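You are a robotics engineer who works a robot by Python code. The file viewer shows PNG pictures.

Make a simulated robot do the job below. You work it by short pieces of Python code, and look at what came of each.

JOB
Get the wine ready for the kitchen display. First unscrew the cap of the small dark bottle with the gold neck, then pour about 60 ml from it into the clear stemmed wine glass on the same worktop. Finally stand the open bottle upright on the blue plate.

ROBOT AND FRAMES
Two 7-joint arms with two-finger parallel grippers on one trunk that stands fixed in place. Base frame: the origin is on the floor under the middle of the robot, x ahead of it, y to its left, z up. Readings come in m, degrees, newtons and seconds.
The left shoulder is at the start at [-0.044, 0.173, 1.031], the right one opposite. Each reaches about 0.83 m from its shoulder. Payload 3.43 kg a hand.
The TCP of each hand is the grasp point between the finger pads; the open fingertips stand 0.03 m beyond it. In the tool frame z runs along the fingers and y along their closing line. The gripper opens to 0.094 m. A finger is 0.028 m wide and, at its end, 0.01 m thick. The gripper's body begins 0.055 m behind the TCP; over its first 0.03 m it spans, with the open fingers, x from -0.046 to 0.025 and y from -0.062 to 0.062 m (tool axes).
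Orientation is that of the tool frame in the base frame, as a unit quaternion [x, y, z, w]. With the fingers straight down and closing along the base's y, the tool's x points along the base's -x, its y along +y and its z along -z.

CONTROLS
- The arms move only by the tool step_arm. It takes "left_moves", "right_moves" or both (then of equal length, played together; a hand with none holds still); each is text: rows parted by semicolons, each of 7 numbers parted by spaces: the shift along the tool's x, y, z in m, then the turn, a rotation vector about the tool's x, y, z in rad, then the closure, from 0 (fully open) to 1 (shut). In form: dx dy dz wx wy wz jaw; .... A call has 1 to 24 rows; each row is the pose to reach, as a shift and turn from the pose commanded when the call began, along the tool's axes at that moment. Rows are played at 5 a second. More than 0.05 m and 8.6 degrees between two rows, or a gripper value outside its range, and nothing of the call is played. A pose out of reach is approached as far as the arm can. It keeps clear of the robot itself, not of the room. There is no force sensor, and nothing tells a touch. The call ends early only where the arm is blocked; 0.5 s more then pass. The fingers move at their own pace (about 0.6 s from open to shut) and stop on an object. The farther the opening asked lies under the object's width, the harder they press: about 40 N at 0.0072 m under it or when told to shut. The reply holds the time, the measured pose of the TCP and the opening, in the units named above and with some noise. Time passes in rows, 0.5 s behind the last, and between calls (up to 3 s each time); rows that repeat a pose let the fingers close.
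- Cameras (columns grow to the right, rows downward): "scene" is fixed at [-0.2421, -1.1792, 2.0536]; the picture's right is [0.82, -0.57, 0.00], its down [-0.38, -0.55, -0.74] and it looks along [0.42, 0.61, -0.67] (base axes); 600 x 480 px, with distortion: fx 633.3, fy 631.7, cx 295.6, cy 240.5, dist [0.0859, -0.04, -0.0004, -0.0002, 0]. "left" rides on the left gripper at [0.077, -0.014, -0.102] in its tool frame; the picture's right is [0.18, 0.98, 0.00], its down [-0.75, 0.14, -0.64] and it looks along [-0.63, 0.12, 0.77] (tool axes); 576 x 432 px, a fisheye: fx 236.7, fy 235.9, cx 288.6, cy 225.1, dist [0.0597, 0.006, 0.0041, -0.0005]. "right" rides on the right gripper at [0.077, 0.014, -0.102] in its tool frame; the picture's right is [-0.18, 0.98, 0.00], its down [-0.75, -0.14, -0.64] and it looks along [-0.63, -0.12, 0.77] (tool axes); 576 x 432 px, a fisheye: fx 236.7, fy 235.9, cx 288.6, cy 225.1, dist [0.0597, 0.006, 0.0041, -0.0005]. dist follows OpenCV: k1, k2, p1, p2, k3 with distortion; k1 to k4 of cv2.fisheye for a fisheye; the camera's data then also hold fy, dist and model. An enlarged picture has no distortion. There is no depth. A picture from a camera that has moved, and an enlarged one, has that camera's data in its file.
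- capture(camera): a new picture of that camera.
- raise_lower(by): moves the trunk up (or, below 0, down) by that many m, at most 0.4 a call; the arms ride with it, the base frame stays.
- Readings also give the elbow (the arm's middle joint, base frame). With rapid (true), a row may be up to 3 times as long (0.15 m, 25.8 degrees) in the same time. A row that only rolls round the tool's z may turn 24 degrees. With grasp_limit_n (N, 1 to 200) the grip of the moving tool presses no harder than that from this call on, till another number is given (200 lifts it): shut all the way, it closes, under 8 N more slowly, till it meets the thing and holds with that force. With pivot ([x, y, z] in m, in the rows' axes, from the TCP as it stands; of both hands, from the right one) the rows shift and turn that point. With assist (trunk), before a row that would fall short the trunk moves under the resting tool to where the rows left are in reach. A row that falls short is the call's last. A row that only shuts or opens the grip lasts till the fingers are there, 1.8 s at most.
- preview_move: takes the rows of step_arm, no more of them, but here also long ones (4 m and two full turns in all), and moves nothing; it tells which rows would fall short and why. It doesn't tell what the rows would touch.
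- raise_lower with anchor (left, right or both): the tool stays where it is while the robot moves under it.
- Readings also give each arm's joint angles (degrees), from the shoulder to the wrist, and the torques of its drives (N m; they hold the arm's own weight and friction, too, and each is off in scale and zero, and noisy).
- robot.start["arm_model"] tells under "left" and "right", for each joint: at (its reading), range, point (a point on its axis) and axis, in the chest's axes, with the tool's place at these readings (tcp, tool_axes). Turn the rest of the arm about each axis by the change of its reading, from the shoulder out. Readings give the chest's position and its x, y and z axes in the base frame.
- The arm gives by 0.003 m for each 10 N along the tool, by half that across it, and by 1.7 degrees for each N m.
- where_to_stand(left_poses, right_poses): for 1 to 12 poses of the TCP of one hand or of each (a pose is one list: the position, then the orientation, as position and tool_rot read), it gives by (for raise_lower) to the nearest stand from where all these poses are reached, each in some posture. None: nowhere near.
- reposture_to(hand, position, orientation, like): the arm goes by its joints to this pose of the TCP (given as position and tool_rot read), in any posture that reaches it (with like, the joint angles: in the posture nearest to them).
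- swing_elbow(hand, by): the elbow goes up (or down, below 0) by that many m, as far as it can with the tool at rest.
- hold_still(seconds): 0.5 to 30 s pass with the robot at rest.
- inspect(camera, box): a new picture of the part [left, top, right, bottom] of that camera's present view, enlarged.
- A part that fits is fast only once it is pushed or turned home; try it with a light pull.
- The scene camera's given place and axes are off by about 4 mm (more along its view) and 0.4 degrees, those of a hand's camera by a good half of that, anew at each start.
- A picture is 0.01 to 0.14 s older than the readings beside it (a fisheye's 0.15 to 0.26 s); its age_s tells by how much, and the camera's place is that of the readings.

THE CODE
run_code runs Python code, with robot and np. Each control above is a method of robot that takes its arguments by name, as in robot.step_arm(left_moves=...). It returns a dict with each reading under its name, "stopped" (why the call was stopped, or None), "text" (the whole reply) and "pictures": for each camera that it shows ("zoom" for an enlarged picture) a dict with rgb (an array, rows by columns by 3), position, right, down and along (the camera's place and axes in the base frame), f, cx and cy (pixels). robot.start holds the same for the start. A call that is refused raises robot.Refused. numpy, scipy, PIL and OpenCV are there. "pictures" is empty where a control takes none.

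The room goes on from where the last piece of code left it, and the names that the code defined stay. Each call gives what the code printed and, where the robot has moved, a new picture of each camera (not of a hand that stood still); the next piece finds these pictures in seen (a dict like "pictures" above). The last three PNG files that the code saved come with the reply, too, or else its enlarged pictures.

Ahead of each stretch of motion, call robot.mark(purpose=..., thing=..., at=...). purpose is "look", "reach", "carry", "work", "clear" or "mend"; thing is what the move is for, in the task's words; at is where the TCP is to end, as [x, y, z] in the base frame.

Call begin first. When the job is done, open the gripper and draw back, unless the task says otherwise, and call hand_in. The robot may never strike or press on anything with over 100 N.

Request:
begin()

```text
The code runs in /workdir/runs/start0.
clock: 0.0
left_position: [0.2133, 0.1734, 1.2528]
left_tool_rot: [0.0, 1.0, 0.001, 0.0]
left_opening: 0.0941
left_joint angles: [29.2, -18.1, 45.7, 87.1, -8.5, 104.2, 11.7]
left_joint torques: [-1.15, -4.57, 0.74, -5.61, 0.03, 0.01, 0.01]
left_elbow: [-0.0602, 0.2247, 1.3519]
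right_position: [0.042, -0.4314, 1.2948]
right_tool_rot: [0.0, 1.0, 0.0, 0.0]
right_opening: 0.0937
right_joint angles: [61.6, -25.6, -2.0, 72.2, -3.8, 112.4, -66.9]
right_joint torques: [-0.04, -5.79, 0.18, -5.37, -0.03, -0.09, -0.06]
right_elbow: [-0.0582, -0.1879, 1.3507]
trunk travel left (down, up): [-0.305, 0.03]
chest position: [-0.0752, 0.0007, 1.0343]
chest axes: [[0.9932, 0.0004, -0.1167], [-0.0004, 1.0, 0.0], [0.1167, 0.0, 0.9932]]
at 0 s; pictures: scene, right, left
```

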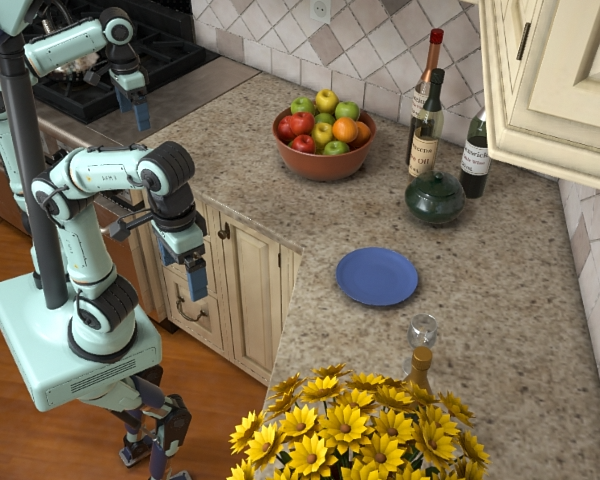

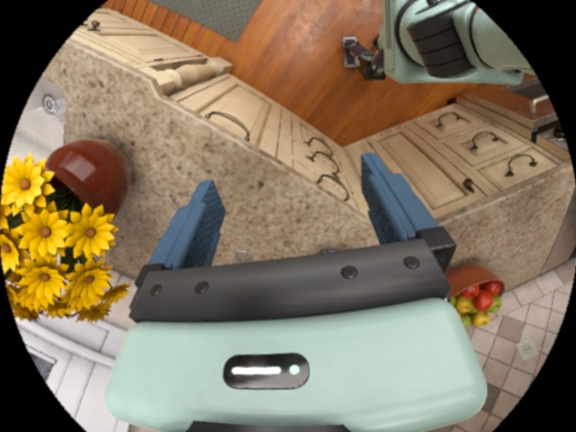

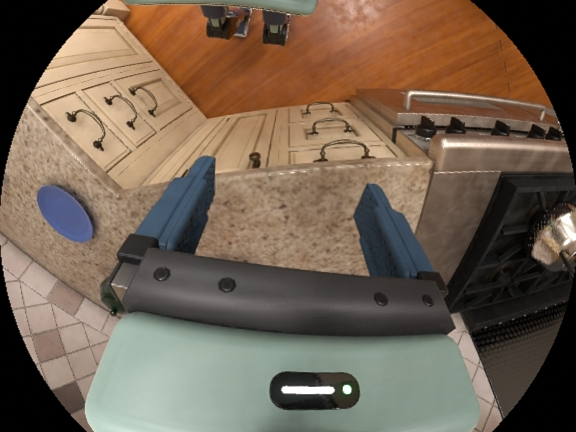

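```python
import json
s=robot.start
print({k:v for k,v in s.items() if k not in('pictures',)})
for c,p in s['pictures'].items():
    print(c,{k:v for k,v in p.items() if k!='rgb'})
r=robot.inspect(camera='scene',box=[360,290,490,420])
print(r['text'])
r2=robot.inspect(camera='scene',box=[300,220,600,480])
```

```text
{'stopped': None, 'text': 'clock: 0.0\nleft_position: [0.2133, 0.1734, 1.2528]\nleft_tool_rot: [0.0, 1.0, 0.001, 0.0]\nleft_opening: 0.0941\nleft_joint angles: [29.2, -18.1, 45.7, 87.1, -8.5, 104.2, 11.7]\nleft_joint torques: [-1.15, -4.57, 0.74, -5.61, 0.03, 0.01, 0.01]\nleft_elbow: [-0.0602, 0.2247, 1.3519]\nright_position: [0.042, -0.4314, 1.2948]\nright_tool_rot: [0.0, 1.0, 0.0, 0.0]\nright_opening: 0.0937\nright_joint angles: [61.6, -25.6, -2.0, 72.2, -3.8, 112.4, -66.9]\nright_joint torques: [-0.04, -5.79, 0.18, -5.37, -0.03, -0.09, -0.06]\nright_elbow: [-0.0582, -0.1879, 1.3507]\ntrunk travel left (down, up): [-0.305, 0.03]\nchest position: [-0.0752, 0.0007, 1.0343]\nchest axes: [[0.9932, 0.0004, -0.1167], [-0.0004, 1.0, 0.0], [0.1167, 0.0, 0.9932]]', 'clock': 0.0, 'left_position': [0.2133, 0.1734, 1.2528], 'left_tool_rot': [0.0, 1.0, 0.001, 0.0], 'left_opening': 0.0941, 'left_joint angles': [29.2, -18.1, 45.7, 87.1, -8.5, 104.2, 11.7], 'left_joint torques': [-1.15, -4.57, 0.74, -5.61, 0.03, 0.01, 0.01], 'left_elbow': [-0.0602, 0.2247, 1.3519], 'right_position': [0.042, -0.4314, 1.2948], 'right_tool_rot': [0.0, 1.0, 0.0, 0.0], 'right_opening': 0.0937, 'right_joint angles': [61.6, -25.6, -2.0, 72.2, -3.8, 112.4, -66.9], 'right_joint torques': [-0.04, -5.79, 0.18, -5.37, -0.03, -0.09, -0.06], 'right_elbow': [-0.0582, -0.1879, 1.3507], 'trunk travel left (down, up)': [-0.305, 0.03], 'chest position': [-0.0752, 0.0007, 1.0343], 'chest axes': [[0.9932, 0.0004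, -0.1167], [-0.0004, 1.0, 0.0], [0.1167, 0.0, 0.9932]], 'arm_model': {'left': {'at': [29.24, -18.06, 45.65, 87.08, -8.49, 104.17, 11.75], 'range': [[-129.0, 129.0], [-84.0, 118.0], [-147.0, 147.0], [2.0, 147.0], [-164.0, 164.0], [-115.0, 115.0], [-172.0, 172.0]], 'point': [[0.03, 0.1192, -0.1485], [0.03, 0.1734, 0.0], [0.0038, 0.1912, 0.0914], [-0.0242, 0.2254, 0.3156], [0.0516, 0.2135, 0.3822], [0.2366, 0.1735, 0.4538], [0.2448, 0.1735, 0.3843]], 'axis': [[0.0, 0.3429, 0.9394], [-0.4885, 0.8197, -0.2992], [0.2705, -0.1838, -0.945], [0.2519, 0.9609, -0.1148], [-0.9142, 0.1973, -0.3539], [0.2022, 0.9791, 0.0235], [-0.1167, 0.0002, 0.9932]], 'slides': [False, False, False, False, False, False, False], 'tcp': [0.2605, 0.1735, 0.2502], 'tool_axes': [[-0.9932, 0.0, -0.1167], [0.0, 1.0, -0.0002], [0.1167, -0.0002, -0.9932]]}, 'right': {'at': [61.65, -25.57, -2.03, 72.16, -3.84, 112.38, -66.95], 'range': [[-129.0, 129.0], [-84.0, 118.0], [-147.0, 147.0], [2.0, 147.0], [-164.0, 164.0], [-115.0, 115.0], [-172.0, 172.0]], 'point': [[0.03, -0.1192, -0.1485], [0.03, -0.1734, 0.0], [0.0102, -0.1688, 0.0946], [-0.022, -0.1904, 0.3197], [-0.0033, -0.2599, 0.3914], [0.0605, -0.432, 0.4766], [0.0687, -0.4321, 0.4071]], 'axis': [[0.0, 0.3429, -0.9394], [0.8801, 0.4461, 0.1628], [-0.205, 0.0476, 0.9776], [0.8947, 0.4141, 0.1675], [0.315, -0.8507, 0.4208], [0.9139, 0.3915, 0.1074], [0.1169, -0.0004, -0.9932]], 'slides': [False, False, False, False, False, False, False], 'tcp': [0.0845, -0.4321, 0.273], 'tool_axes': [[-0.9932, 0.0001, -0.1169], [0.0001, 1.0, -0.0004], [0.1169, -0.0004, -0.9932]]}}}
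scene {'position': array([-0.2421, -1.1792,  2.0536]), 'right': array([ 0.8237, -0.567 ,  0.    ]), 'down': array([-0.3787, -0.5502, -0.7442]), 'along': array([ 0.4219,  0.613 , -0.668 ]), 'f': 633.3, 'cx': 295.6, 'cy': 240.5, 'fy': 631.7, 'dist': array([ 0.0859, -0.04  , -0.0004, -0.0002,  0.    ]), 'model': 'radial', 'age_s': 0.132}
right {'position': array([-0.0351, -0.4175,  1.3978]), 'right': array([ 0.1844,  0.9829, -0.001 ]), 'down': array([ 0.7539, -0.1408,  0.6418]), 'along': array([ 0.6306, -0.1191, -0.7669]), 'f': 236.7, 'cx': 288.6, 'cy': 225.1, 'fy': 235.9, 'dist': array([ 0.0597,  0.006 ,  0.0041, -0.0005]), 'model': 'fisheye', 'age_s': 0.181}
left {'position': array([0.1373, 0.1585, 1.3558]), 'right': array([-1.841e-01,  9.829e-01,  1.000e-04]), 'down': array([0.7536, 0.1411, 0.6421]), 'along': array([ 0.6312,  0.1183, -0.7666]), 'f': 236.7, 'cx': 288.6, 'cy': 225.1, 'fy': 235.9, 'dist': array([ 0.0597,  0.006 ,  0.0041, -0.0005]), 'model': 'fisheye', 'age_s': 0.202}
3.70 times; it has an f, cx and cy of its own
at 0 s; pictures: 002_zoom.png, 003_zoom.png
```

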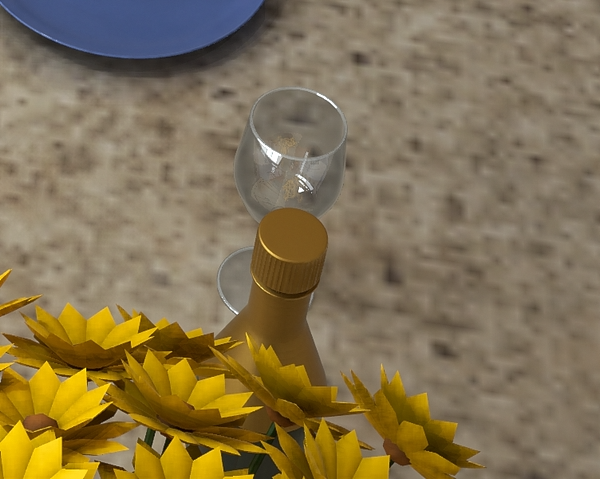

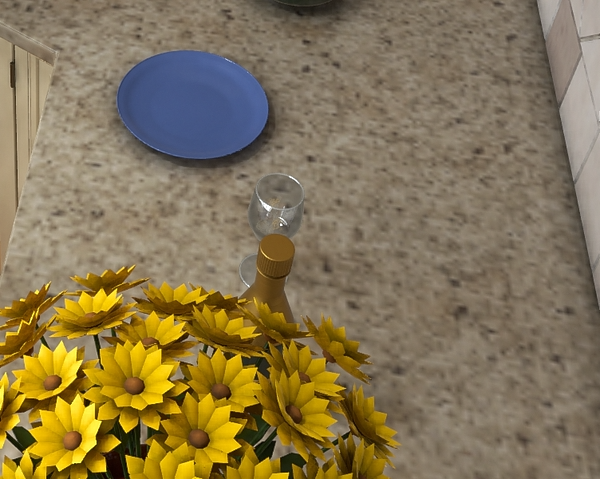

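```python
import cv2
from PIL import Image
from scipy.spatial.transform import Rotation as Rot
def ray(p,u,v):
    f=p['f']; fy=p.get('fy',f)
    K=np.array([[f,0,p['cx']],[0,fy,p['cy']],[0,0,1.]])
    m=p.get('model')
    pt=np.array([[[u,v]]],float)
    if m=='fisheye':
        x=(u-p['cx'])/f; y=(v-p['cy'])/fy
        rd=np.hypot(x,y); k=p['dist']; th=rd
        for _ in range(30):
            t2=th*th
            g=th*(1+k[0]*t2+k[1]*t2**2+k[2]*t2**3+k[3]*t2**4)-rd
            dg=1+3*k[0]*t2+5*k[1]*t2**2+7*k[2]*t2**3+9*k[3]*t2**4
            th-=g/dg
        d=np.array([np.sin(th)*x/max(rd,1e-9),np.sin(th)*y/max(rd,1e-9),np.cos(th)])
    elif m=='radial':
        q=cv2.undistortPoints(pt,K,np.array(p['dist'],float))[0,0]; d=np.array([q[0],q[1],1])
    else:
        d=np.array([(u-p['cx'])/f,(v-p['cy'])/fy,1])
    d=d[0]*np.array(p['right'])+d[1]*np.array(p['down'])+d[2]*np.array(p['along'])
    return np.array(p['position'],float),d/np.linalg.norm(d)
def proj(p,X):
    X=np.atleast_2d(X)-np.array(p['position'])
    c=np.stack([X@np.array(p['right']),X@np.array(p['down']),X@np.array(p['along'])],1)
    f=p['f']; fy=p.get('fy',f); m=p.get('model')
    if m=='fisheye':
        r=np.hypot(c[:,0],c[:,1]); th=np.arctan2(r,c[:,2]); k=p['dist']; t2=th*th
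        rd=th*(1+k[0]*t2+k[1]*t2**2+k[2]*t2**3+k[3]*t2**4)
        x=c[:,0]/np.maximum(r,1e-9)*rd; y=c[:,1]/np.maximum(r,1e-9)*rd
    else:
        x=c[:,0]/c[:,2]; y=c[:,1]/c[:,2]
        if m=='radial':
            k=p['dist']; r2=x*x+y*y; s=1+k[0]*r2+k[1]*r2*r2+k[4]*r2**3
            x,y=x*s+2*k[2]*x*y+k[3]*(r2+2*x*x), y*s+k[2]*(r2+2*y*y)+2*k[3]*x*y
    return np.stack([x*f+p['cx'],y*fy+p['cy']],1)
def atz(p,u,v,z):
    o,d=ray(p,u,v); return o+d*(z-o[2])/d[2]
def tri(rays):
    A=np.zeros((3,3));b=np.zeros(3)
    for o,d in rays:
        M=np.eye(3)-np.outer(d,d);A+=M;b+=M@o
    X=np.linalg.solve(A,b)
    return X,[round(float(np.linalg.norm(np.cross(X-o,d))),4) for o,d in rays]
np.set_printoptions(precision=4,suppress=True)
S0=robot.start['pictures']
Z1=r['pictures']['zoom']; Z2=r2['pictures']['zoom']
print({k:v for k,v in Z1.items() if k!='rgb'})
a=robot.inspect(camera='left',box=[0,140,160,280]); ZL=a['pictures']['zoom']
b=robot.inspect(camera='right',box=[0,100,280,340]); ZR=b['pictures']['zoom']
c=robot.inspect(camera='scene',box=[230,180,460,380]); Z3=c['pictures']['zoom']
```

```text
{'position': array([-0.2421, -1.1792,  2.0536]), 'right': array([ 0.8237, -0.567 ,  0.    ]), 'down': array([-0.3787, -0.5502, -0.7442]), 'along': array([ 0.4219,  0.613 , -0.668 ]), 'f': 2342.0, 'cx': -175.0, 'cy': -182.1, 'age_s': 0.132}
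at 0 s; pictures: 004_zoom.png, 005_zoom.png, 006_zoom.png
```

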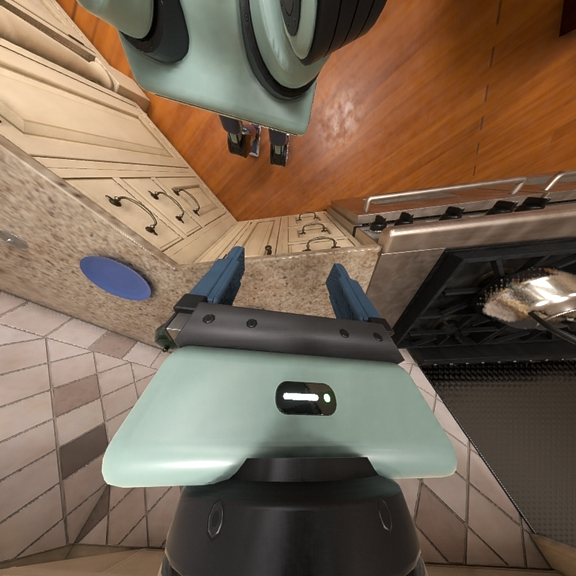

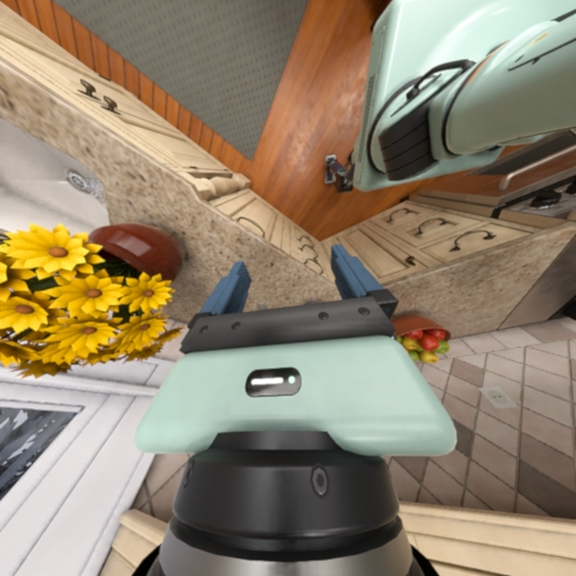

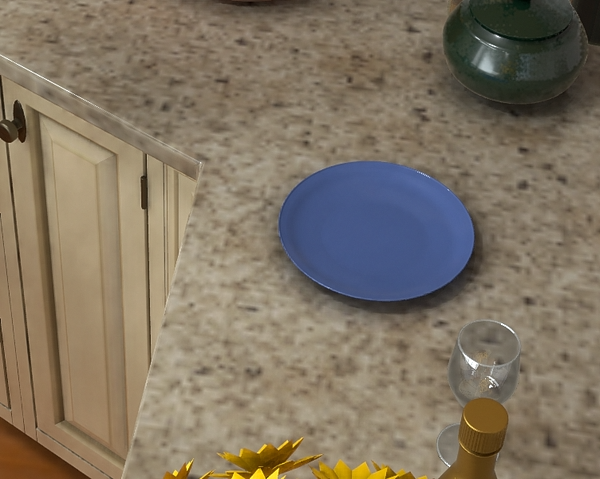

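```python
for z in (ZL,ZR,Z3): print({k:v for k,v in z.items() if k!='rgb'}, z['rgb'].shape)
print(a['text'],b['text'])
def up(p,box,s,name):
    im=Image.fromarray(p['rgb'].astype(np.uint8)).crop(box); im=im.resize((im.width*s,im.height*s),Image.BICUBIC); im.save(name)
up(S0['left'],(0,120,180,270),5,'a.png')
up(S0['right'],(200,130,420,300),4,'b.png')
print(tri([ray(Z3,200,163),ray(S0['left'],124,190)]))
print(tri([ray(Z3,376,230),ray(S0['left'],65,213)]))
```

```text
{'position': array([0.1373, 0.1585, 1.3558]), 'right': array([-0.1841,  0.9829,  0.0001]), 'down': array([0.7536, 0.1411, 0.6421]), 'along': array([ 0.6312,  0.1183, -0.7666]), 'f': 134.3, 'cx': 287.8, 'cy': 287.8, 'age_s': 0.202} (576, 576, 3)
{'position': array([-0.0351, -0.4175,  1.3978]), 'right': array([ 0.1844,  0.9829, -0.001 ]), 'down': array([ 0.7539, -0.1408,  0.6418]), 'along': array([ 0.6306, -0.1191, -0.7669]), 'f': 134.3, 'cx': 287.8, 'cy': 287.8, 'age_s': 0.181} (576, 576, 3)
{'position': array([-0.2421, -1.1792,  2.0536]), 'right': array([ 0.8237, -0.567 ,  0.    ]), 'down': array([-0.3787, -0.5502, -0.7442]), 'along': array([ 0.4219,  0.613 , -0.668 ]), 'f': 1517.0, 'cx': 182.5, 'cy': 145.0, 'age_s': 0.132} (479, 600, 3)
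0.57 times; it has an f, cx and cy of its own 0.57 times; it has an f, cx and cy of its own
(array([ 0.461 , -0.1848,  0.9281]), [0.0057, 0.0057])
(array([ 0.5368, -0.393 ,  0.9582]), [0.0014, 0.0014])
at 0 s; pictures: a.png, b.png
```

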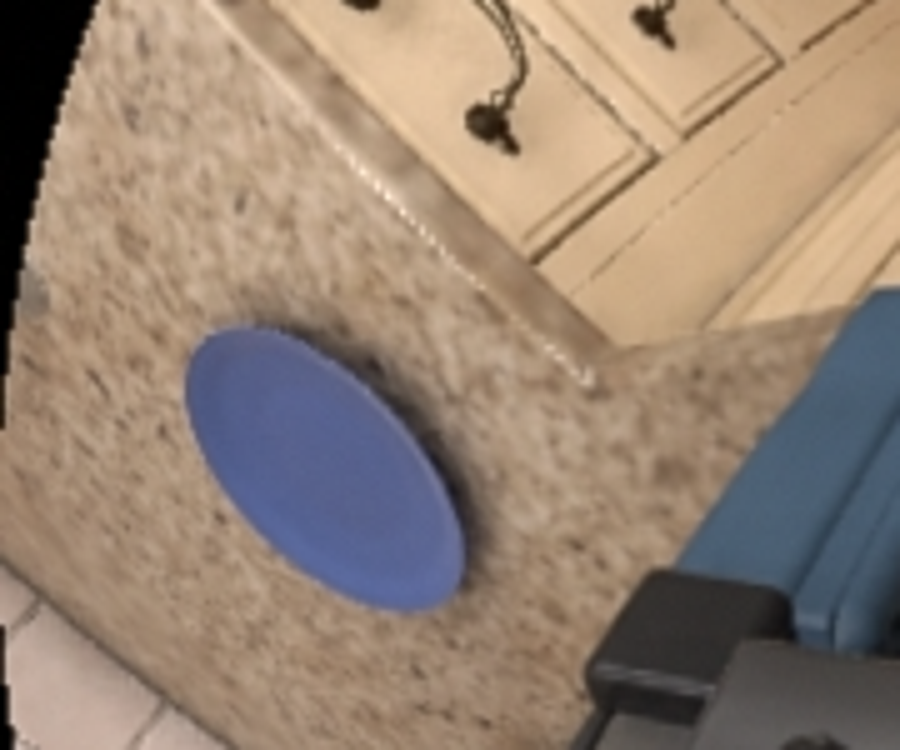

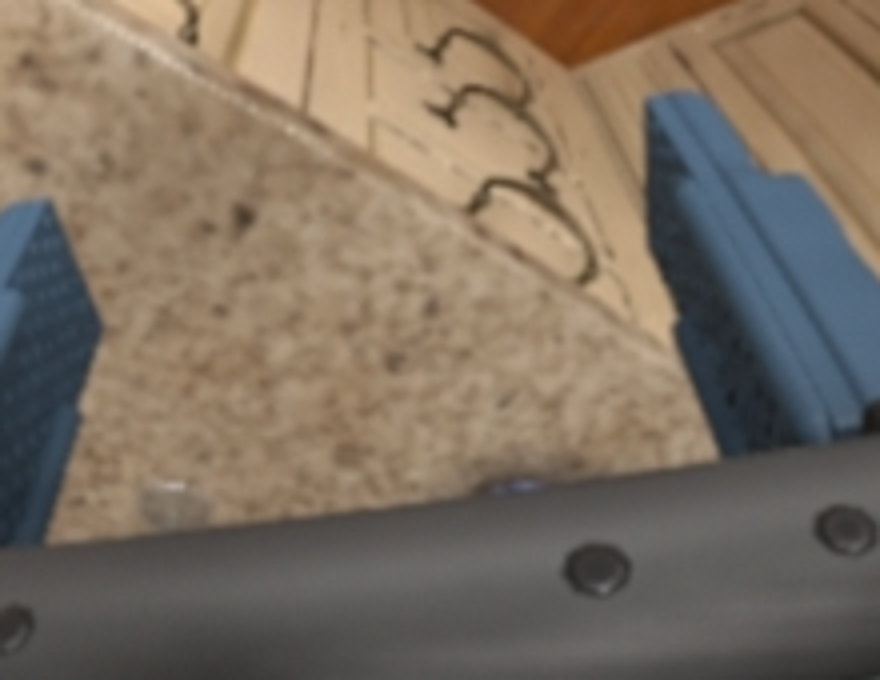

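```python
print('corner',tri([ray(Z3,201,163),ray(S0['left'],117.6,196.6)]))
print('foot',tri([ray(Z1,266,282),ray(S0['right'],243.5,256)]))
print('foot',tri([ray(Z1,266,282),ray(S0['right'],243.5,256),ray(ZL,8,238)]))
for z in (0.90,0.92,0.94):
    print(z,'foot',atz(Z1,266,282,z),'plate',atz(Z3,376,230,z+0.02),'edge',atz(Z3,201,163,z),atz(Z3,125,479,z),atz(S0['right'],215,130,z),atz(S0['right'],370,222,z))
for z in (1.0,1.05,1.1,1.15,1.2):
    print(z,'rim',atz(Z1,298,123,z),'cap',atz(Z1,293,235,z))
print('pot',[atz(S0['right'],u,v,0.93) for u,v in[(110,180)]])
```

```text
corner (array([ 0.4619, -0.1941,  0.943 ]), [0.0022, 0.0022])
foot (array([ 0.4396, -0.6386,  0.9383]), [0.0044, 0.0044])
foot (array([ 0.4342, -0.6399,  0.9467]), [0.0044, 0.007, 0.0038])
0.9 foot [ 0.468  -0.6173  0.9   ] plate [ 0.5657 -0.3648  0.92  ] edge [ 0.4865 -0.1573  0.9   ] [ 0.1841 -0.4673  0.9   ] [ 0.08   -0.6018  0.9   ] [ 0.4049 -0.2686  0.9   ]
0.92 foot [ 0.4557 -0.627   0.92  ] plate [ 0.5515 -0.3792  0.94  ] edge [ 0.4738 -0.175   0.92  ] [ 0.1767 -0.4796  0.92  ] [ 0.0754 -0.5944  0.92  ] [ 0.3872 -0.2745  0.92  ]
0.94 foot [ 0.4434 -0.6368  0.94  ] plate [ 0.5372 -0.3936  0.96  ] edge [ 0.4612 -0.1927  0.94  ] [ 0.1693 -0.492   0.94  ] [ 0.0708 -0.587   0.94  ] [ 0.3696 -0.2805  0.94  ]
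1.0 rim [ 0.5002 -0.5913  1.    ] cap [ 0.441  -0.6505  1.    ]
1.05 rim [ 0.465  -0.6192  1.05  ] cap [ 0.4086 -0.6756  1.05  ]
1.1 rim [ 0.4297 -0.6471  1.1   ] cap [ 0.3762 -0.7007  1.1   ]
1.15 rim [ 0.3945 -0.675   1.15  ] cap [ 0.3438 -0.7258  1.15  ]
1.2 rim [ 0.3593 -0.7029  1.2   ] cap [ 0.3114 -0.7509  1.2   ]
pot [array([ 0.1139, -0.9177,  0.93  ])]
at 0 s; pictures: none, as the robot has not moved
```

```python
AM=robot.start['arm_model']
def chest_of(rd):
    return np.array(rd['chest position']), np.array(rd['chest axes']).T
def fk(side,q,ch,allp=False):
    m=AM[side]; R=np.eye(3); t=np.zeros(3); pts=[]
    for i in range(7):
        p=np.array(m['point'][i]); a=np.array(m['axis'][i]); a=a/np.linalg.norm(a)
        pts.append(R@p+t)
        Ri=Rot.from_rotvec(a*np.radians(q[i]-m['at'][i])).as_matrix()
        t=R@(p-Ri@p)+t; R=R@Ri
    P=R@np.array(m['tcp'])+t; T=R@np.array(m['tool_axes']).T
    c,C=ch
    if allp: return c+C@P, C@T, [c+C@x for x in pts]
    return c+C@P, C@T
ch0=chest_of(robot.start)
print(fk('right',robot.start['right_joint angles'],ch0,True))
a=robot.inspect(camera='scene',box=[385,305,465,385]); Z4=a['pictures']['zoom']; print(a['text'])
b=robot.inspect(camera='right',box=[200,220,280,290]); Z5=b['pictures']['zoom']; print(b['text'])
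up(S0['right'],(0,110,200,350),4,'a.png')
Image.fromarray(Z4['rgb']).save('b.png');Image.fromarray(Z5['rgb']).save('c.png')
print({k:v for k,v in Z5.items() if k!='rgb'})
```

```text
(array([ 0.041 , -0.431 ,  1.2956]), array([[-1.0001, -0.0011,  0.0009],
       [-0.001 ,  1.    ,  0.0004],
       [-0.0009,  0.0004, -1.0001]]), [array([-0.0627, -0.1185,  0.8833]), array([-0.0453, -0.1727,  1.0308]), array([-0.054 , -0.1681,  1.1271]), array([-0.0598, -0.1896,  1.3544]), array([-0.0328, -0.2591,  1.4234]), array([ 0.0408, -0.4311,  1.5006]), array([ 0.0409, -0.4311,  1.4306])])
6.00 times; it has an f, cx and cy of its own
6.73 times; it has an f, cx and cy of its own
{'position': array([-0.0351, -0.4175,  1.3978]), 'right': array([ 0.1844,  0.9829, -0.001 ]), 'down': array([ 0.7539, -0.1408,  0.6418]), 'along': array([ 0.6306, -0.1191, -0.7669]), 'f': 1592.8, 'cx': 633.8, 'cy': 72.7, 'age_s': 0.181}
at 0 s; pictures: a.png, b.png, c.png
```

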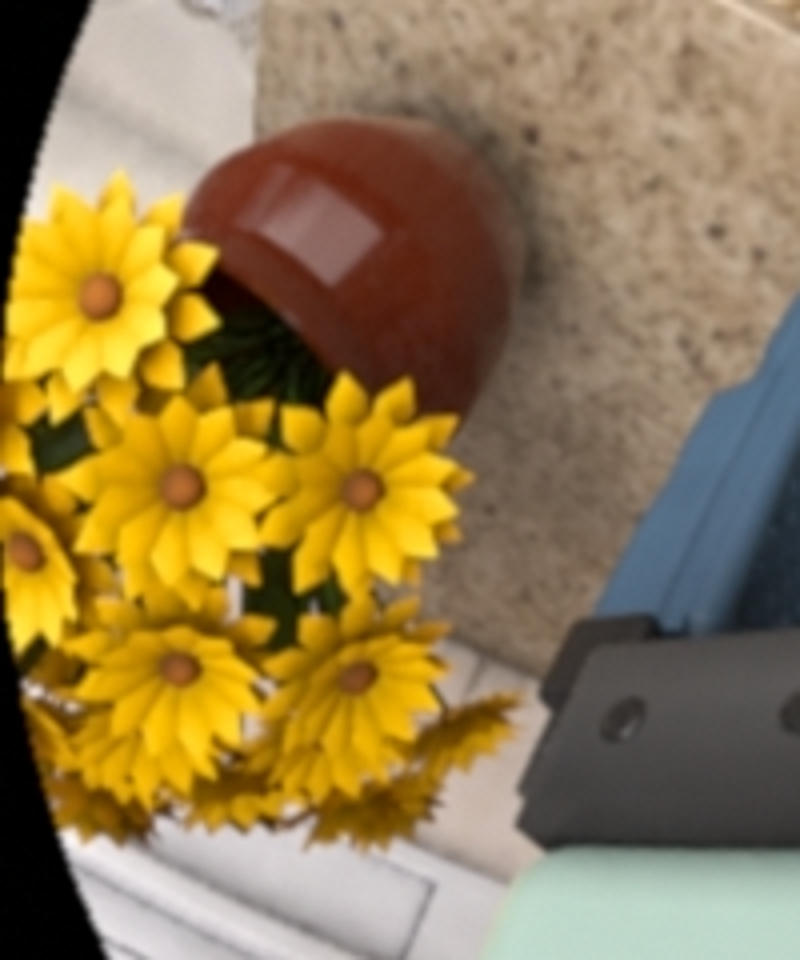

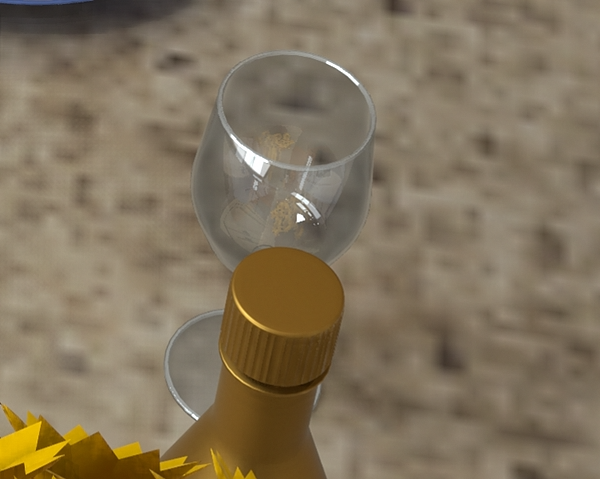

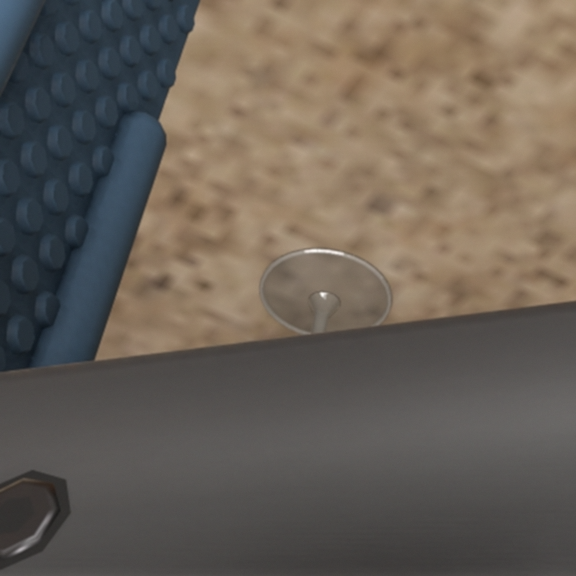

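```python
print('foot',tri([ray(Z4,244,370),ray(Z5,326,293)]))
for z in (1.1,1.13,1.16,1.2):
    X=atz(Z4,288,290,z); print(z,X,proj(S0['right'],[[X[0],X[1],0.94],X]), 'capdia',112/Z4['f']*((X-Z4['position'])@Z4['along']))
# flowers: match centres
fr=[(100,297),(182,487),(363,490),(24,552),(178,668),(356,677)]
fr=[(u/4,110+v/4) for u,v in fr]
fs=[(52,381),(71,440),(134,385),(198,438),(220,391),(293,413),(92,318),(148,342),(216,330),(38,304),(105,277),(170,296),(260,318),(335,345),(298,370),(370,425),(5,405),(20,335)]
for i,(u,v) in enumerate(fr):
    out=[]
    for j,(a,b) in enumerate(fs):
        X,e=tri([ray(S0['right'],u,v),ray(Z2,a,b)])
        if e[0]<0.012: out.append((j,X.round(3).tolist(),e[0]))
    print(i,out)
print([atz(S0['right'],u,v,0.94) for u,v in [(131,172),(105,141)]])
```

```text
foot (array([ 0.44  , -0.6392,  0.9402]), [0.0023, 0.0023])
1.1 [ 0.3766 -0.7005  1.1   ] [[216.5158 245.1802]
 [202.3832 292.7938]] capdia 0.035136781283799996
1.13 [ 0.3571 -0.7155  1.13  ] [[209.0387 240.8906]
 [189.767  299.2073]] capdia 0.03403138757730462
1.16 [ 0.3377 -0.7306  1.16  ] [[201.4508 236.4926]
 [176.0454 306.1328]] capdia 0.03292599387080923
1.2 [ 0.3117 -0.7507  1.2   ] [[191.186  230.4707]
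 [155.9293 316.1921]] capdia 0.031452135595482045
0 []
1 [(0, [0.053, -0.764, 1.232], 0.0), (1, [0.054, -0.802, 1.211], 0.0098), (17, [0.046, -0.726, 1.251], 0.0027)]
2 [(2, [0.121, -0.777, 1.168], 0.0093), (9, [0.083, -0.693, 1.221], 0.0056), (17, [0.072, -0.7, 1.212], 0.0088)]
3 [(0, [0.035, -0.788, 1.28], 0.0008), (1, [0.034, -0.826, 1.265], 0.0082), (17, [0.03, -0.749, 1.293], 0.0033)]
4 [(2, [0.102, -0.812, 1.258], 0.0082), (3, [0.122, -0.866, 1.239], 0.0081), (4, [0.136, -0.857, 1.25], 0.0107), (6, [0.092, -0.76, 1.279], 0.0013), (7, [0.112, -0.799, 1.269], 0.0078), (9, [0.071, -0.727, 1.288], 0.0078)]
5 [(4, [0.181, -0.829, 1.198], 0.0069), (5, [0.215, -0.875, 1.18], 0.0029), (7, [0.149, -0.772, 1.225], 0.0075), (10, [0.133, -0.722, 1.254], 0.0041)]
[array([ 0.1083, -0.8293,  0.94  ]), array([ 0.0153, -0.8568,  0.94  ])]
at 0 s; pictures: none, as the robot has not moved
```

```python
from scipy.optimize import least_squares
def side_R(az,pitch,up=True,roll=0):
    az,pi=np.radians(az),np.radians(pitch)
    z=np.array([np.cos(az)*np.cos(pi),np.sin(az)*np.cos(pi),-np.sin(pi)])
    x=np.array([np.cos(az)*np.sin(pi),np.sin(az)*np.sin(pi),np.cos(pi)])*(1 if up else -1)
    R=np.stack([x,np.cross(z,x),z],1)
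    return R@Rot.from_rotvec([0,0,np.radians(roll)]).as_matrix()
def ik(side,P,R,q0,ch,w=1e-4):
    rg=np.array(AM[side]['range']); q0=np.clip(np.array(q0,float),rg[:,0]+1,rg[:,1]-1)
    def f(q):
        p,T=fk(side,q,ch)
        return np.r_[(p-P)*10,Rot.from_matrix(T@R.T).as_rotvec(),w*(q-q0)]
    s=least_squares(f,q0,bounds=(rg[:,0],rg[:,1]))
    return s.x,np.linalg.norm(s.fun[:6])
def allik(side,P,R,ch,n=25):
    rg=np.array(AM[side]['range']); rs=np.random.RandomState(0); out=[]
    for i in range(n):
        q,e=ik(side,P,R,rs.uniform(rg[:,0],rg[:,1])*0.8,ch,1e-5)
        if e<3e-3:
            mar=np.min(np.minimum(q-rg[:,0],rg[:,1]-q))
            out.append((mar,q,fk(side,q,ch,True)[2][3]))
    out.sort(key=lambda t:-t[0]); return out
for nm,P,R in [('grasp',[0.35,-0.72,1.01],side_R(-50,10)),('station',[0.36,-0.10,1.05],side_R(30,10))]:
    print(nm)
    for m,q,e in allik('right',np.array(P),R,ch0): print(round(m),q.round(0),e.round(2))
```

```text
grasp
51 [   5.   49.  -81.   94.  -17.  -47. -121.] [ 0.22 -0.3   1.18]
47 [   5.   68. -100.   94.  -16.  -53.  -96.] [ 0.26 -0.27  1.09]
39 [   7.   77. -108.   94.  -15.  -55.  -85.] [ 0.26 -0.27  1.05]
39 [   8.   41.  -70.   94.  -17.  -44. -133.] [ 0.19 -0.31  1.2 ]
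38 [ -80.  -42. -109.   94.    8.  -37.  124.] [-0.03 -0.47  1.17]
34 [ 95.  36.  61.  94.   5. -37. 136.] [-0.01 -0.45  1.19]
31 [ 98.  40.  68.  94.   7. -37. 128.] [-0.03 -0.46  1.18]
30 [ 99.  79. 110.  94.  18. -48.  65.] [-0.07 -0.49  0.99]
29 [ 96.  86. 118.  94.  17. -50.  55.] [-0.06 -0.49  0.96]
26 [103.  60.  92.  94.  15. -42.  93.] [-0.07 -0.49  1.09]
23 [  16.   32.  -53.   94.  -15.  -41. -149.] [ 0.15 -0.34  1.23]
20 [ 91.  94. 127.  94.  16. -53.  43.] [-0.04 -0.48  0.92]
18 [-78. -66. -83.  94.  16. -43.  85.] [-0.07 -0.49  1.06]
15 [  23.   28.  -42.   94.  -13.  -40. -157.] [ 0.13 -0.35  1.24]
7 [ 83. 103. 140.  94.  14. -56.  27.] [ 0.   -0.45  0.88]
3 [  36.   25.  -24.   94.  -11.  -38. -169.] [ 0.1  -0.37  1.24]
3 [ 80. 105. 144.  94.  13. -57.  23.] [ 0.01 -0.45  0.87]
1 [ -80.  -78.  -71.   94. -163.   47. -113.] [-0.07 -0.49  1.  ]
1 [  4.  61. -93.  94. 163.  51.  74.] [ 0.25 -0.28  1.13]
0 [-83. -84. -65.  94.  17. -49.  58.] [-0.06 -0.49  0.97]
0 [  40.   24.  -17.   94.  -10.  -38. -172.] [ 0.1  -0.37  1.24]
0 [  40.   24.  -17.   94.  -10.  -38. -172.] [ 0.1  -0.37  1.24]
0 [ 11.  37. -63.  94. 164.  43.  40.] [ 0.17 -0.32  1.22]
0 [  40.   24.  -17.   94.  -10.  -38. -172.] [ 0.1  -0.37  1.24]
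0 [ 11.  37. -63.  94. 164.  43.  40.] [ 0.17 -0.32  1.22]
station
at 0 s; pictures: none, as the robot has not moved
```

```python
def down_R(xaz):
    a=np.radians(xaz); x=np.array([np.cos(a),np.sin(a),0]); z=np.array([0,0,-1.])
    return np.stack([x,np.cross(z,x),z],1)
qL0=np.array(robot.start['left_joint angles']); qR0=np.array(robot.start['right_joint angles'])
for P in ([0.40,-0.05],[0.44,-0.05],[0.44,-0.12],[0.48,-0.05],[0.48,-0.12],[0.52,0.05],[0.38,-0.2]):
    for z in (1.14,1.18):
        q,e=ik('left',np.array(P+[z]),down_R(170),qL0,ch0); print('L',P,z,q.round(0),round(e,3))
    for az in (0,20,40,60):
        R=side_R(az,10)
        sol=allik('right',np.array(P+[1.03]),R,ch0,8)
        s=[t for t in sol if t[1][6]<0 and t[2][2]>1.15]
        print('  R',az,[(round(m),q.round(0).tolist(),e.round(2).tolist()) for m,q,e in s[:1]], len(sol))
```

```text
L [0.4, -0.05] 1.14 [-25.  41.  32.  51. -39. 102.  36.] 0.0
L [0.4, -0.05] 1.18 [-32.  45.  29.  36. -40. 112.  31.] 0.0
  R 0 [(6, [-37.0, 21.0, -8.0, 141.0, -147.0, 70.0, -27.0], [0.11, -0.19, 1.32])] 7
  R 20 [(4, [-83.0, 50.0, -82.0, 143.0, -17.0, -66.0, -146.0], [0.05, -0.01, 1.3])] 8
  R 40 [(10, [7.0, 13.0, 11.0, 137.0, 137.0, 47.0, -2.0], [0.09, -0.28, 1.3])] 8
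  R 60 [(19, [-17.0, 18.0, -24.0, 125.0, -80.0, -60.0, -153.0], [0.12, -0.25, 1.3])] 8
L [0.44, -0.05] 1.14 [-31.  53.  25.  26. -41. 110.  25.] 0.0
L [0.44, -0.05] 1.18 [-37.  55.  19.  13. -40. 115.  20.] 0.086
  R 0 [(14, [-34.0, 24.0, -8.0, 133.0, -150.0, 65.0, -29.0], [0.13, -0.19, 1.31])] 7
  R 20 [(12, [-75.0, 45.0, -75.0, 135.0, -17.0, -61.0, -151.0], [0.08, -0.04, 1.3])] 7
  R 40 [(18, [26.0, 20.0, 33.0, 129.0, 138.0, 39.0, -6.0], [0.12, -0.31, 1.27])] 8
  R 60 [(24, [-15.0, 23.0, -22.0, 116.0, -81.0, -60.0, -148.0], [0.14, -0.24, 1.29])] 8
L [0.44, -0.12] 1.14 [-40.  61.  19.  13. -38. 109.  26.] 0.118
L [0.44, -0.12] 1.18 [-42.  58.  18.  13. -39. 107.  26.] 0.217
  R 0 [(9, [-81.0, 71.0, -91.0, 138.0, -8.0, -55.0, -125.0], [0.06, 0.07, 1.22])] 8
  R 20 [(4, [-0.0, 13.0, 1.0, 136.0, 160.0, 50.0, -11.0], [0.09, -0.28, 1.31])] 8
  R 40 [(12, [-20.0, 16.0, -32.0, 127.0, -62.0, -56.0, -160.0], [0.11, -0.25, 1.31])] 8
  R 60 [(30, [35.0, 22.0, 27.0, 112.0, -101.0, -51.0, -142.0], [0.11, -0.34, 1.26])] 8
L [0.48, -0.05] 1.14 [-33.  58.  18.  13. -39. 108.  18.] 0.133
L [0.48, -0.05] 1.18 [-35.  55.  18.  13. -40. 107.  18.] 0.231
  R 0 [(21, [-83.0, 83.0, -91.0, 126.0, -7.0, -41.0, -111.0], [0.04, 0.11, 1.16])] 7
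  R 20 [(18, [-67.0, 43.0, -68.0, 127.0, -18.0, -57.0, -154.0], [0.11, -0.07, 1.3])] 7
  R 40 [(27, [25.0, 25.0, 34.0, 120.0, 135.0, 34.0, -4.0], [0.14, -0.32, 1.26])] 8
  R 60 [(29, [-16.0, 28.0, -23.0, 106.0, -82.0, -61.0, -143.0], [0.16, -0.23, 1.27])] 8
L [0.48, -0.12] 1.14 [-38.  61.  18.  13. -39. 101.  24.] 0.257
L [0.48, -0.12] 1.18 [-40.  58.  19.  13. -40. 100.  24.] 0.349
  R 0 [(18, [-75.0, 68.0, -88.0, 129.0, -8.0, -51.0, -127.0], [0.09, 0.05, 1.22])] 7
  R 20 [(7, [-49.0, 27.0, -55.0, 128.0, -28.0, -55.0, -165.0], [0.12, -0.17, 1.31])] 8
  R 40 [(17, [-19.0, 22.0, -31.0, 118.0, -63.0, -55.0, -155.0], [0.13, -0.24, 1.29])] 8
  R 60 [(36, [31.0, 27.0, 26.0, 103.0, -105.0, -49.0, -136.0], [0.14, -0.34, 1.24])] 8
L [0.52, 0.05] 1.14 [-23.  55.  18.  13. -40. 106.   7.] 0.164
L [0.52, 0.05] 1.18 [-25.  51.  18.  13. -41. 105.   7.] 0.26
  R 0 [(24, [-27.0, 40.0, 9.0, 107.0, -140.0, 63.0, -45.0], [0.19, -0.15, 1.25])] 7
  R 20 [(34, [-74.0, 62.0, -71.0, 112.0, -10.0, -46.0, -138.0], [0.09, 0.03, 1.24])] 7
  R 40 [(17, [-46.0, 39.0, -40.0, 108.0, -38.0, -49.0, -155.0], [0.16, -0.12, 1.28])] 7
  R 60 [(31, [-24.0, 38.0, -20.0, 96.0, -74.0, -52.0, -141.0], [0.19, -0.18, 1.25])] 7
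L [0.38, -0.2] 1.14 [-49.  64.  19.  13. -37. 109.  36.] 0.114
L [0.38, -0.2] 1.18 [-51.  61.  19.  13. -37. 107.  36.] 0.213
  R 0 [] 0
  R 20 [(2, [-103.0, -4.0, -119.0, 145.0, 138.0, 51.0, -3.0], [0.03, -0.31, 1.31])] 8
  R 40 [(14, [-8.0, 7.0, -35.0, 133.0, -79.0, -63.0, -157.0], [0.06, -0.29, 1.31])] 8
  R 60 [(30, [50.0, 15.0, 26.0, 117.0, -108.0, -65.0, -142.0], [0.07, -0.35, 1.28])] 8
at 0 s; pictures: none, as the robot has not moved
```

```python
Ppre=np.array([0.255,-0.605,1.09]); Rpre=side_R(-50,10)
sol=allik('right',Ppre,Rpre,ch0,20)
for m,q,e in sol: print(round(m),q.round(0),e.round(2))
qpre,e=ik('right',Ppre,Rpre,[10,30,-60,110,-15,-50,-140],ch0); print(qpre,e)
for t in np.linspace(0,1,11):
    q=qR0+(qpre-qR0)*t
    p,T,pts=fk('right',q,ch0,True)
    print(round(t,1),'tcp',p.round(3),'tip',(p+0.03*T[:,2]).round(2),'cam',(p+T@[0.077,0.014,-0.102]).round(2),'wr',pts[5].round(2),'el',pts[3].round(2))
print(robot.where_to_stand(right_poses=[list(Ppre)+list(Rot.from_matrix(Rpre).as_quat())])['text'])
```

```text
20 [-55. -64. -61. 127.  30. -59.  82.] [-0.17 -0.46  1.11]
14 [ -58.  -69.  -59.  127. -150.   62. -104.] [-0.17 -0.47  1.08]
12 [ -33.   37. -112.  127.  152.   54.   52.] [ 0.16 -0.2   1.28]
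4 [ -38.  -36.  -68.  127. -160.   45.  -60.] [-0.14 -0.39  1.25]
3 [ 94. 100. 144. 127.  23. -83.  35.] [-0.06 -0.47  0.89]
0 [ -34.  -31.  -68.  127. -164.   43.  -51.] [-0.13 -0.38  1.27]
0 [  95.   -8.   37.  127.  -13.  -42. -172.] [ 0.01 -0.27  1.34]
0 [-69. -84. -51. 127.  29. -72.  58.] [-0.14 -0.48  0.99]
0 [129.  57. 117. 127.  28. -55.  91.] [-0.17 -0.45  1.14]
0 [  95.   -8.   37.  127.  -13.  -42. -172.] [ 0.01 -0.27  1.34]
0 [  95.   -8.   37.  127.  -13.  -42. -172.] [ 0.01 -0.27  1.34]
0 [ 19.  -8. -33. 127.  -5. -40. 172.] [-0.03 -0.3   1.33]
0 [ 19.  -8. -33. 127.  -5. -40. 172.] [-0.03 -0.3   1.33]
0 [  95.   -8.   37.  127.  -13.  -42. -172.] [ 0.01 -0.27  1.34]
0 [115. -12.  54. 127. 164.  43.  16.] [ 0.04 -0.25  1.33]
0 [  95.   -8.   37.  127.  -13.  -42. -172.] [ 0.01 -0.27  1.34]
0 [  95.   -8.   37.  127.  -13.  -42. -172.] [ 0.01 -0.27  1.34]
0 [115. -12.  54. 127. 164.  43.  16.] [ 0.04 -0.25  1.33]
0 [ 19.  -8. -33. 127.  -5. -40. 172.] [-0.03 -0.3   1.33]
0 [  95.   -8.   37.  127.  -13.  -42. -172.] [ 0.01 -0.27  1.34]
[ -33.0643   36.1898 -112.0166  127.3407  -27.8218  -54.2251 -128.8433] 5.771387579910674e-05
0.0 tcp [ 0.041 -0.431  1.296] tip [ 0.04 -0.43  1.27] cam [-0.04 -0.42  1.4 ] wr [ 0.04 -0.43  1.5 ] el [-0.06 -0.19  1.35]
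0.1 tcp [ 0.047 -0.513  1.232] tip [ 0.05 -0.52  1.2 ] cam [-0.03 -0.5   1.33] wr [ 0.04 -0.5   1.44] el [-0.06 -0.23  1.35]
0.2 tcp [ 0.057 -0.578  1.162] tip [ 0.06 -0.58  1.13] cam [-0.02 -0.56  1.26] wr [ 0.05 -0.55  1.37] el [-0.05 -0.27  1.34]
0.3 tcp [ 0.069 -0.626  1.095] tip [ 0.07 -0.63  1.07] cam [-0.01 -0.61  1.2 ] wr [ 0.07 -0.57  1.29] el [-0.03 -0.29  1.33]
0.4 tcp [ 0.084 -0.658  1.038] tip [ 0.08 -0.67  1.01] cam [ 0.01 -0.64  1.14] wr [ 0.09 -0.58  1.23] el [-0.   -0.31  1.32]
0.5 tcp [ 0.1   -0.679  0.997] tip [ 0.1  -0.69  0.97] cam [ 0.04 -0.66  1.11] wr [ 0.11 -0.58  1.17] el [ 0.03 -0.32  1.31]
0.6 tcp [ 0.122 -0.69   0.977] tip [ 0.12 -0.71  0.95] cam [ 0.06 -0.67  1.09] wr [ 0.12 -0.56  1.14] el [ 0.06 -0.32  1.3 ]
0.7 tcp [ 0.149 -0.691  0.978] tip [ 0.15 -0.71  0.96] cam [ 0.1  -0.66  1.09] wr [ 0.13 -0.54  1.11] el [ 0.09 -0.3   1.29]
0.8 tcp [ 0.182 -0.68   0.999] tip [ 0.19 -0.7   0.98] cam [ 0.13 -0.64  1.11] wr [ 0.13 -0.51  1.1 ] el [ 0.12 -0.28  1.29]
0.9 tcp [ 0.22  -0.652  1.038] tip [ 0.23 -0.68  1.03] cam [ 0.16 -0.6   1.14] wr [ 0.13 -0.48  1.11] el [ 0.14 -0.24  1.29]
1.0 tcp [ 0.255 -0.605  1.09 ] tip [ 0.27 -0.63  1.08] cam [ 0.19 -0.55  1.18] wr [ 0.13 -0.45  1.13] el [ 0.15 -0.2   1.29]
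by: 0.0
at 0 s; pictures: scene
```

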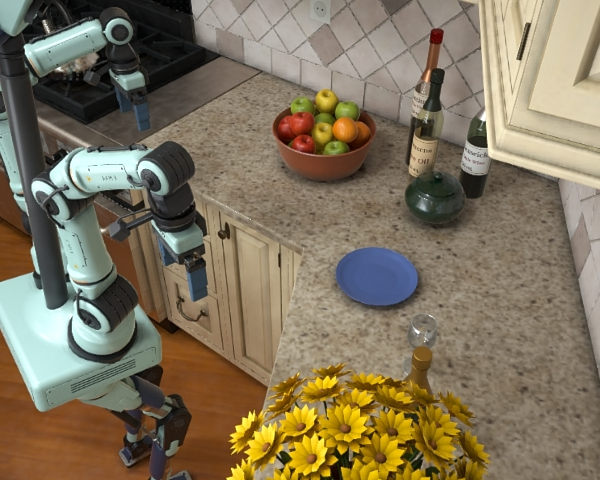

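```python
from scipy.spatial.transform import Slerp
from scipy.interpolate import PchipInterpolator, CubicSpline
def pose_of(rd,side):
    return np.array(rd[side+'_position'],float), Rot.from_quat(rd[side+'_tool_rot']).as_matrix()
CMD={s_:pose_of(robot.start,s_) for s_ in('left','right')}
JAW={'left':0.0,'right':0.0}
LAST=robot.start
def rows_text(side,poses):
    P0,R0=CMD[side]; out=[]
    for P,R,j in poses:
        d=R0.T@(P-P0); w=Rot.from_matrix(R0.T@R).as_rotvec()
        out.append(' '.join('%.5f'%v for v in (*d,*w,j)))
    return '; '.join(out)
def steps(side,poses):
    P,R=CMD[side]; mx=0;ma=0
    for p,r_,j in poses:
        mx=max(mx,np.linalg.norm(p-P)); ma=max(ma,np.degrees(Rot.from_matrix(R.T@r_).magnitude())); P,R=p,r_
    return round(mx,4),round(ma,2)
def ease(n,a=0.2):
    t=(np.arange(n)+0.5)/n
    v=np.minimum(1,np.minimum(t,1-t)/a) if a>0 else np.ones(n)
    v=0.15+0.85*v
    return np.cumsum(v)/v.sum()
def line(P0,R0,P1,R1,n,j0,j1=None,a=0.2,via=None):
    j1=j0 if j1 is None else j1
    sl=Slerp([0,1],Rot.from_matrix([R0,R1])); out=[]
    for s_ in np.clip(ease(n,a),0,1):
        P=P0+(P1-P0)*s_ if via is None else (1-s_)**2*P0+2*s_*(1-s_)*np.array(via)+s_*s_*P1
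        out.append((P,sl(s_).as_matrix(),j0+(j1-j0)*s_))
    return out
def show(rd):
    for k in('clock','stopped','left_position','left_opening','left_joint angles','left_joint torques','left_elbow','right_position','right_opening','right_joint angles','right_joint torques','right_elbow','chest position'):
        if k in rd: print(k,rd[k],end=' | ')
    print()
def go(left=None,right=None,quiet=False,**kw):
    global LAST
    args={}
    if left: args['left_moves']=rows_text('left',left)
    if right: args['right_moves']=rows_text('right',right)
    rd=robot.step_arm(**args,**kw); LAST=rd
    for s_,ps in(('left',left),('right',right)):
        if ps:
            P,R=pose_of(rd,s_); e=np.linalg.norm(P-ps[-1][0]); ea=np.degrees(Rot.from_matrix(R.T@ps[-1][1]).magnitude())
            CMD[s_]=(ps[-1][0].copy(),ps[-1][1].copy()); JAW[s_]=ps[-1][2]
            if not quiet or e>0.004 or ea>2: print(s_,'err',(P-ps[-1][0]).round(4),round(ea,2))
    if not quiet or rd['stopped']: print(rd['text'])
    return rd
def prev(left=None,right=None):
    args={}
    if left: args['left_moves']=rows_text('left',left)
    if right: args['right_moves']=rows_text('right',right)
    rd=robot.preview_move(**args); print(rd['text']); return rd
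def sim(side,poses,q,ch,every=3):
    for i,(P,R,j) in enumerate(poses):
        q,e=ik(side,P,R,q,ch,2e-4)
        if i%every==every-1 or i==len(poses)-1:
            p,T,pts=fk(side,q,ch,True); print(i,q.round(0),round(e,3),'tcp',p.round(2),'cam',(p+T@[0.077,0,-0.102]).round(2),'wr',pts[5].round(2),'el',pts[3].round(2))
    return q
for az in(-50,-35):
    Rpre=side_R(az,12); Ppre=np.array([0.35,-0.72,1.09])-0.14*np.array([np.cos(np.radians(az)),np.sin(np.radians(az)),0])
    ps=line(*CMD['right'],Ppre,Rpre,24,0,a=0.15,via=[0.25,-0.45,1.22])
    print(az,Ppre,steps('right',ps)); sim('right',ps,qR0,ch0); rd=prev(right=ps); print(rd.keys())
```

```text
-50 [ 0.26   -0.6128  1.09  ] (np.float64(0.0194), np.float64(6.75))
2 [ 61. -27.   6.  77.  -9. 105. -68.] 0.0 tcp [ 0.07 -0.43  1.28] cam [-0.   -0.43  1.39] wr [ 0.08 -0.41  1.49] el [-0.06 -0.18  1.35]
5 [ 59. -28.  16.  85. -19.  91. -70.] 0.0 tcp [ 0.12 -0.45  1.26] cam [ 0.06 -0.44  1.37] wr [ 0.14 -0.38  1.45] el [-0.06 -0.18  1.35]
8 [ 58. -27.  23.  95. -30.  76. -73.] 0.0 tcp [ 0.17 -0.46  1.23] cam [ 0.11 -0.45  1.35] wr [ 0.18 -0.35  1.41] el [-0.06 -0.17  1.35]
11 [ 58. -27.  27. 106. -43.  59. -75.] 0.0 tcp [ 0.2  -0.49  1.21] cam [ 0.15 -0.46  1.32] wr [ 0.19 -0.34  1.35] el [-0.06 -0.17  1.35]
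14 [ 62. -26.  28. 116. -62.  40. -71.] 0.0 tcp [ 0.23 -0.51  1.18] cam [ 0.18 -0.48  1.29] wr [ 0.19 -0.35  1.29] el [-0.05 -0.18  1.36]
17 [  65.  -21.   25.  124. -106.   26.  -46.] 0.0 tcp [ 0.25 -0.55  1.14] cam [ 0.2  -0.5   1.25] wr [ 0.17 -0.38  1.22] el [-0.03 -0.2   1.35]
20 [  52.  -12.    5.  126. -164.   31.  -13.] 0.0 tcp [ 0.26 -0.59  1.11] cam [ 0.21 -0.53  1.21] wr [ 0.15 -0.43  1.16] el [-0.02 -0.26  1.34]
23 [ -31.  -26.  -68.  125. -164.   39.  -46.] 0.0 tcp [ 0.26 -0.61  1.09] cam [ 0.21 -0.55  1.19] wr [ 0.13 -0.46  1.13] el [-0.11 -0.36  1.29]
every row is in reach
dict_keys(['stopped', 'text', 'every row is in reach', 'pictures'])
-35 [ 0.2353 -0.6397  1.09  ] (np.float64(0.0199), np.float64(7.29))
2 [ 60. -27.   5.  77.  -9. 104. -68.] 0.0 tcp [ 0.07 -0.43  1.28] cam [-0.   -0.43  1.39] wr [ 0.08 -0.41  1.49] el [-0.06 -0.18  1.35]
5 [ 58. -29.  14.  87. -18.  88. -73.] 0.0 tcp [ 0.12 -0.45  1.26] cam [ 0.05 -0.44  1.37] wr [ 0.13 -0.37  1.45] el [-0.07 -0.17  1.35]
8 [ 55. -31.  19.  99. -28.  70. -78.] 0.0 tcp [ 0.16 -0.47  1.23] cam [ 0.1  -0.45  1.35] wr [ 0.15 -0.35  1.4 ] el [-0.07 -0.16  1.35]
11 [ 54. -31.  19. 110. -40.  49. -82.] 0.0 tcp [ 0.19 -0.49  1.21] cam [ 0.14 -0.47  1.32] wr [ 0.16 -0.35  1.35] el [-0.08 -0.16  1.35]
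14 [ 60. -30.  18. 120. -58.  23. -82.] 0.0 tcp [ 0.22 -0.53  1.18] cam [ 0.16 -0.49  1.29] wr [ 0.15 -0.37  1.28] el [-0.06 -0.16  1.35]
17 [103. -31.  36. 126. -52. -21. -99.] 0.0 tcp [ 0.23 -0.57  1.14] cam [ 0.17 -0.53  1.25] wr [ 0.12 -0.41  1.22] el [ 0.04 -0.15  1.34]
20 [ 116.  -15.   44.  123.  -47.  -43. -131.] 0.0 tcp [ 0.24 -0.61  1.11] cam [ 0.17 -0.57  1.21] wr [ 0.09 -0.48  1.16] el [ 0.04 -0.24  1.34]
23 [ 118.   -3.   46.  117.  -54.  -48. -144.] 0.0 tcp [ 0.24 -0.64  1.09] cam [ 0.17 -0.59  1.19] wr [ 0.07 -0.52  1.13] el [ 0.01 -0.3   1.32]
every row is in reach
dict_keys(['stopped', 'text', 'every row is in reach', 'pictures'])
at 0 s; pictures: scene
```

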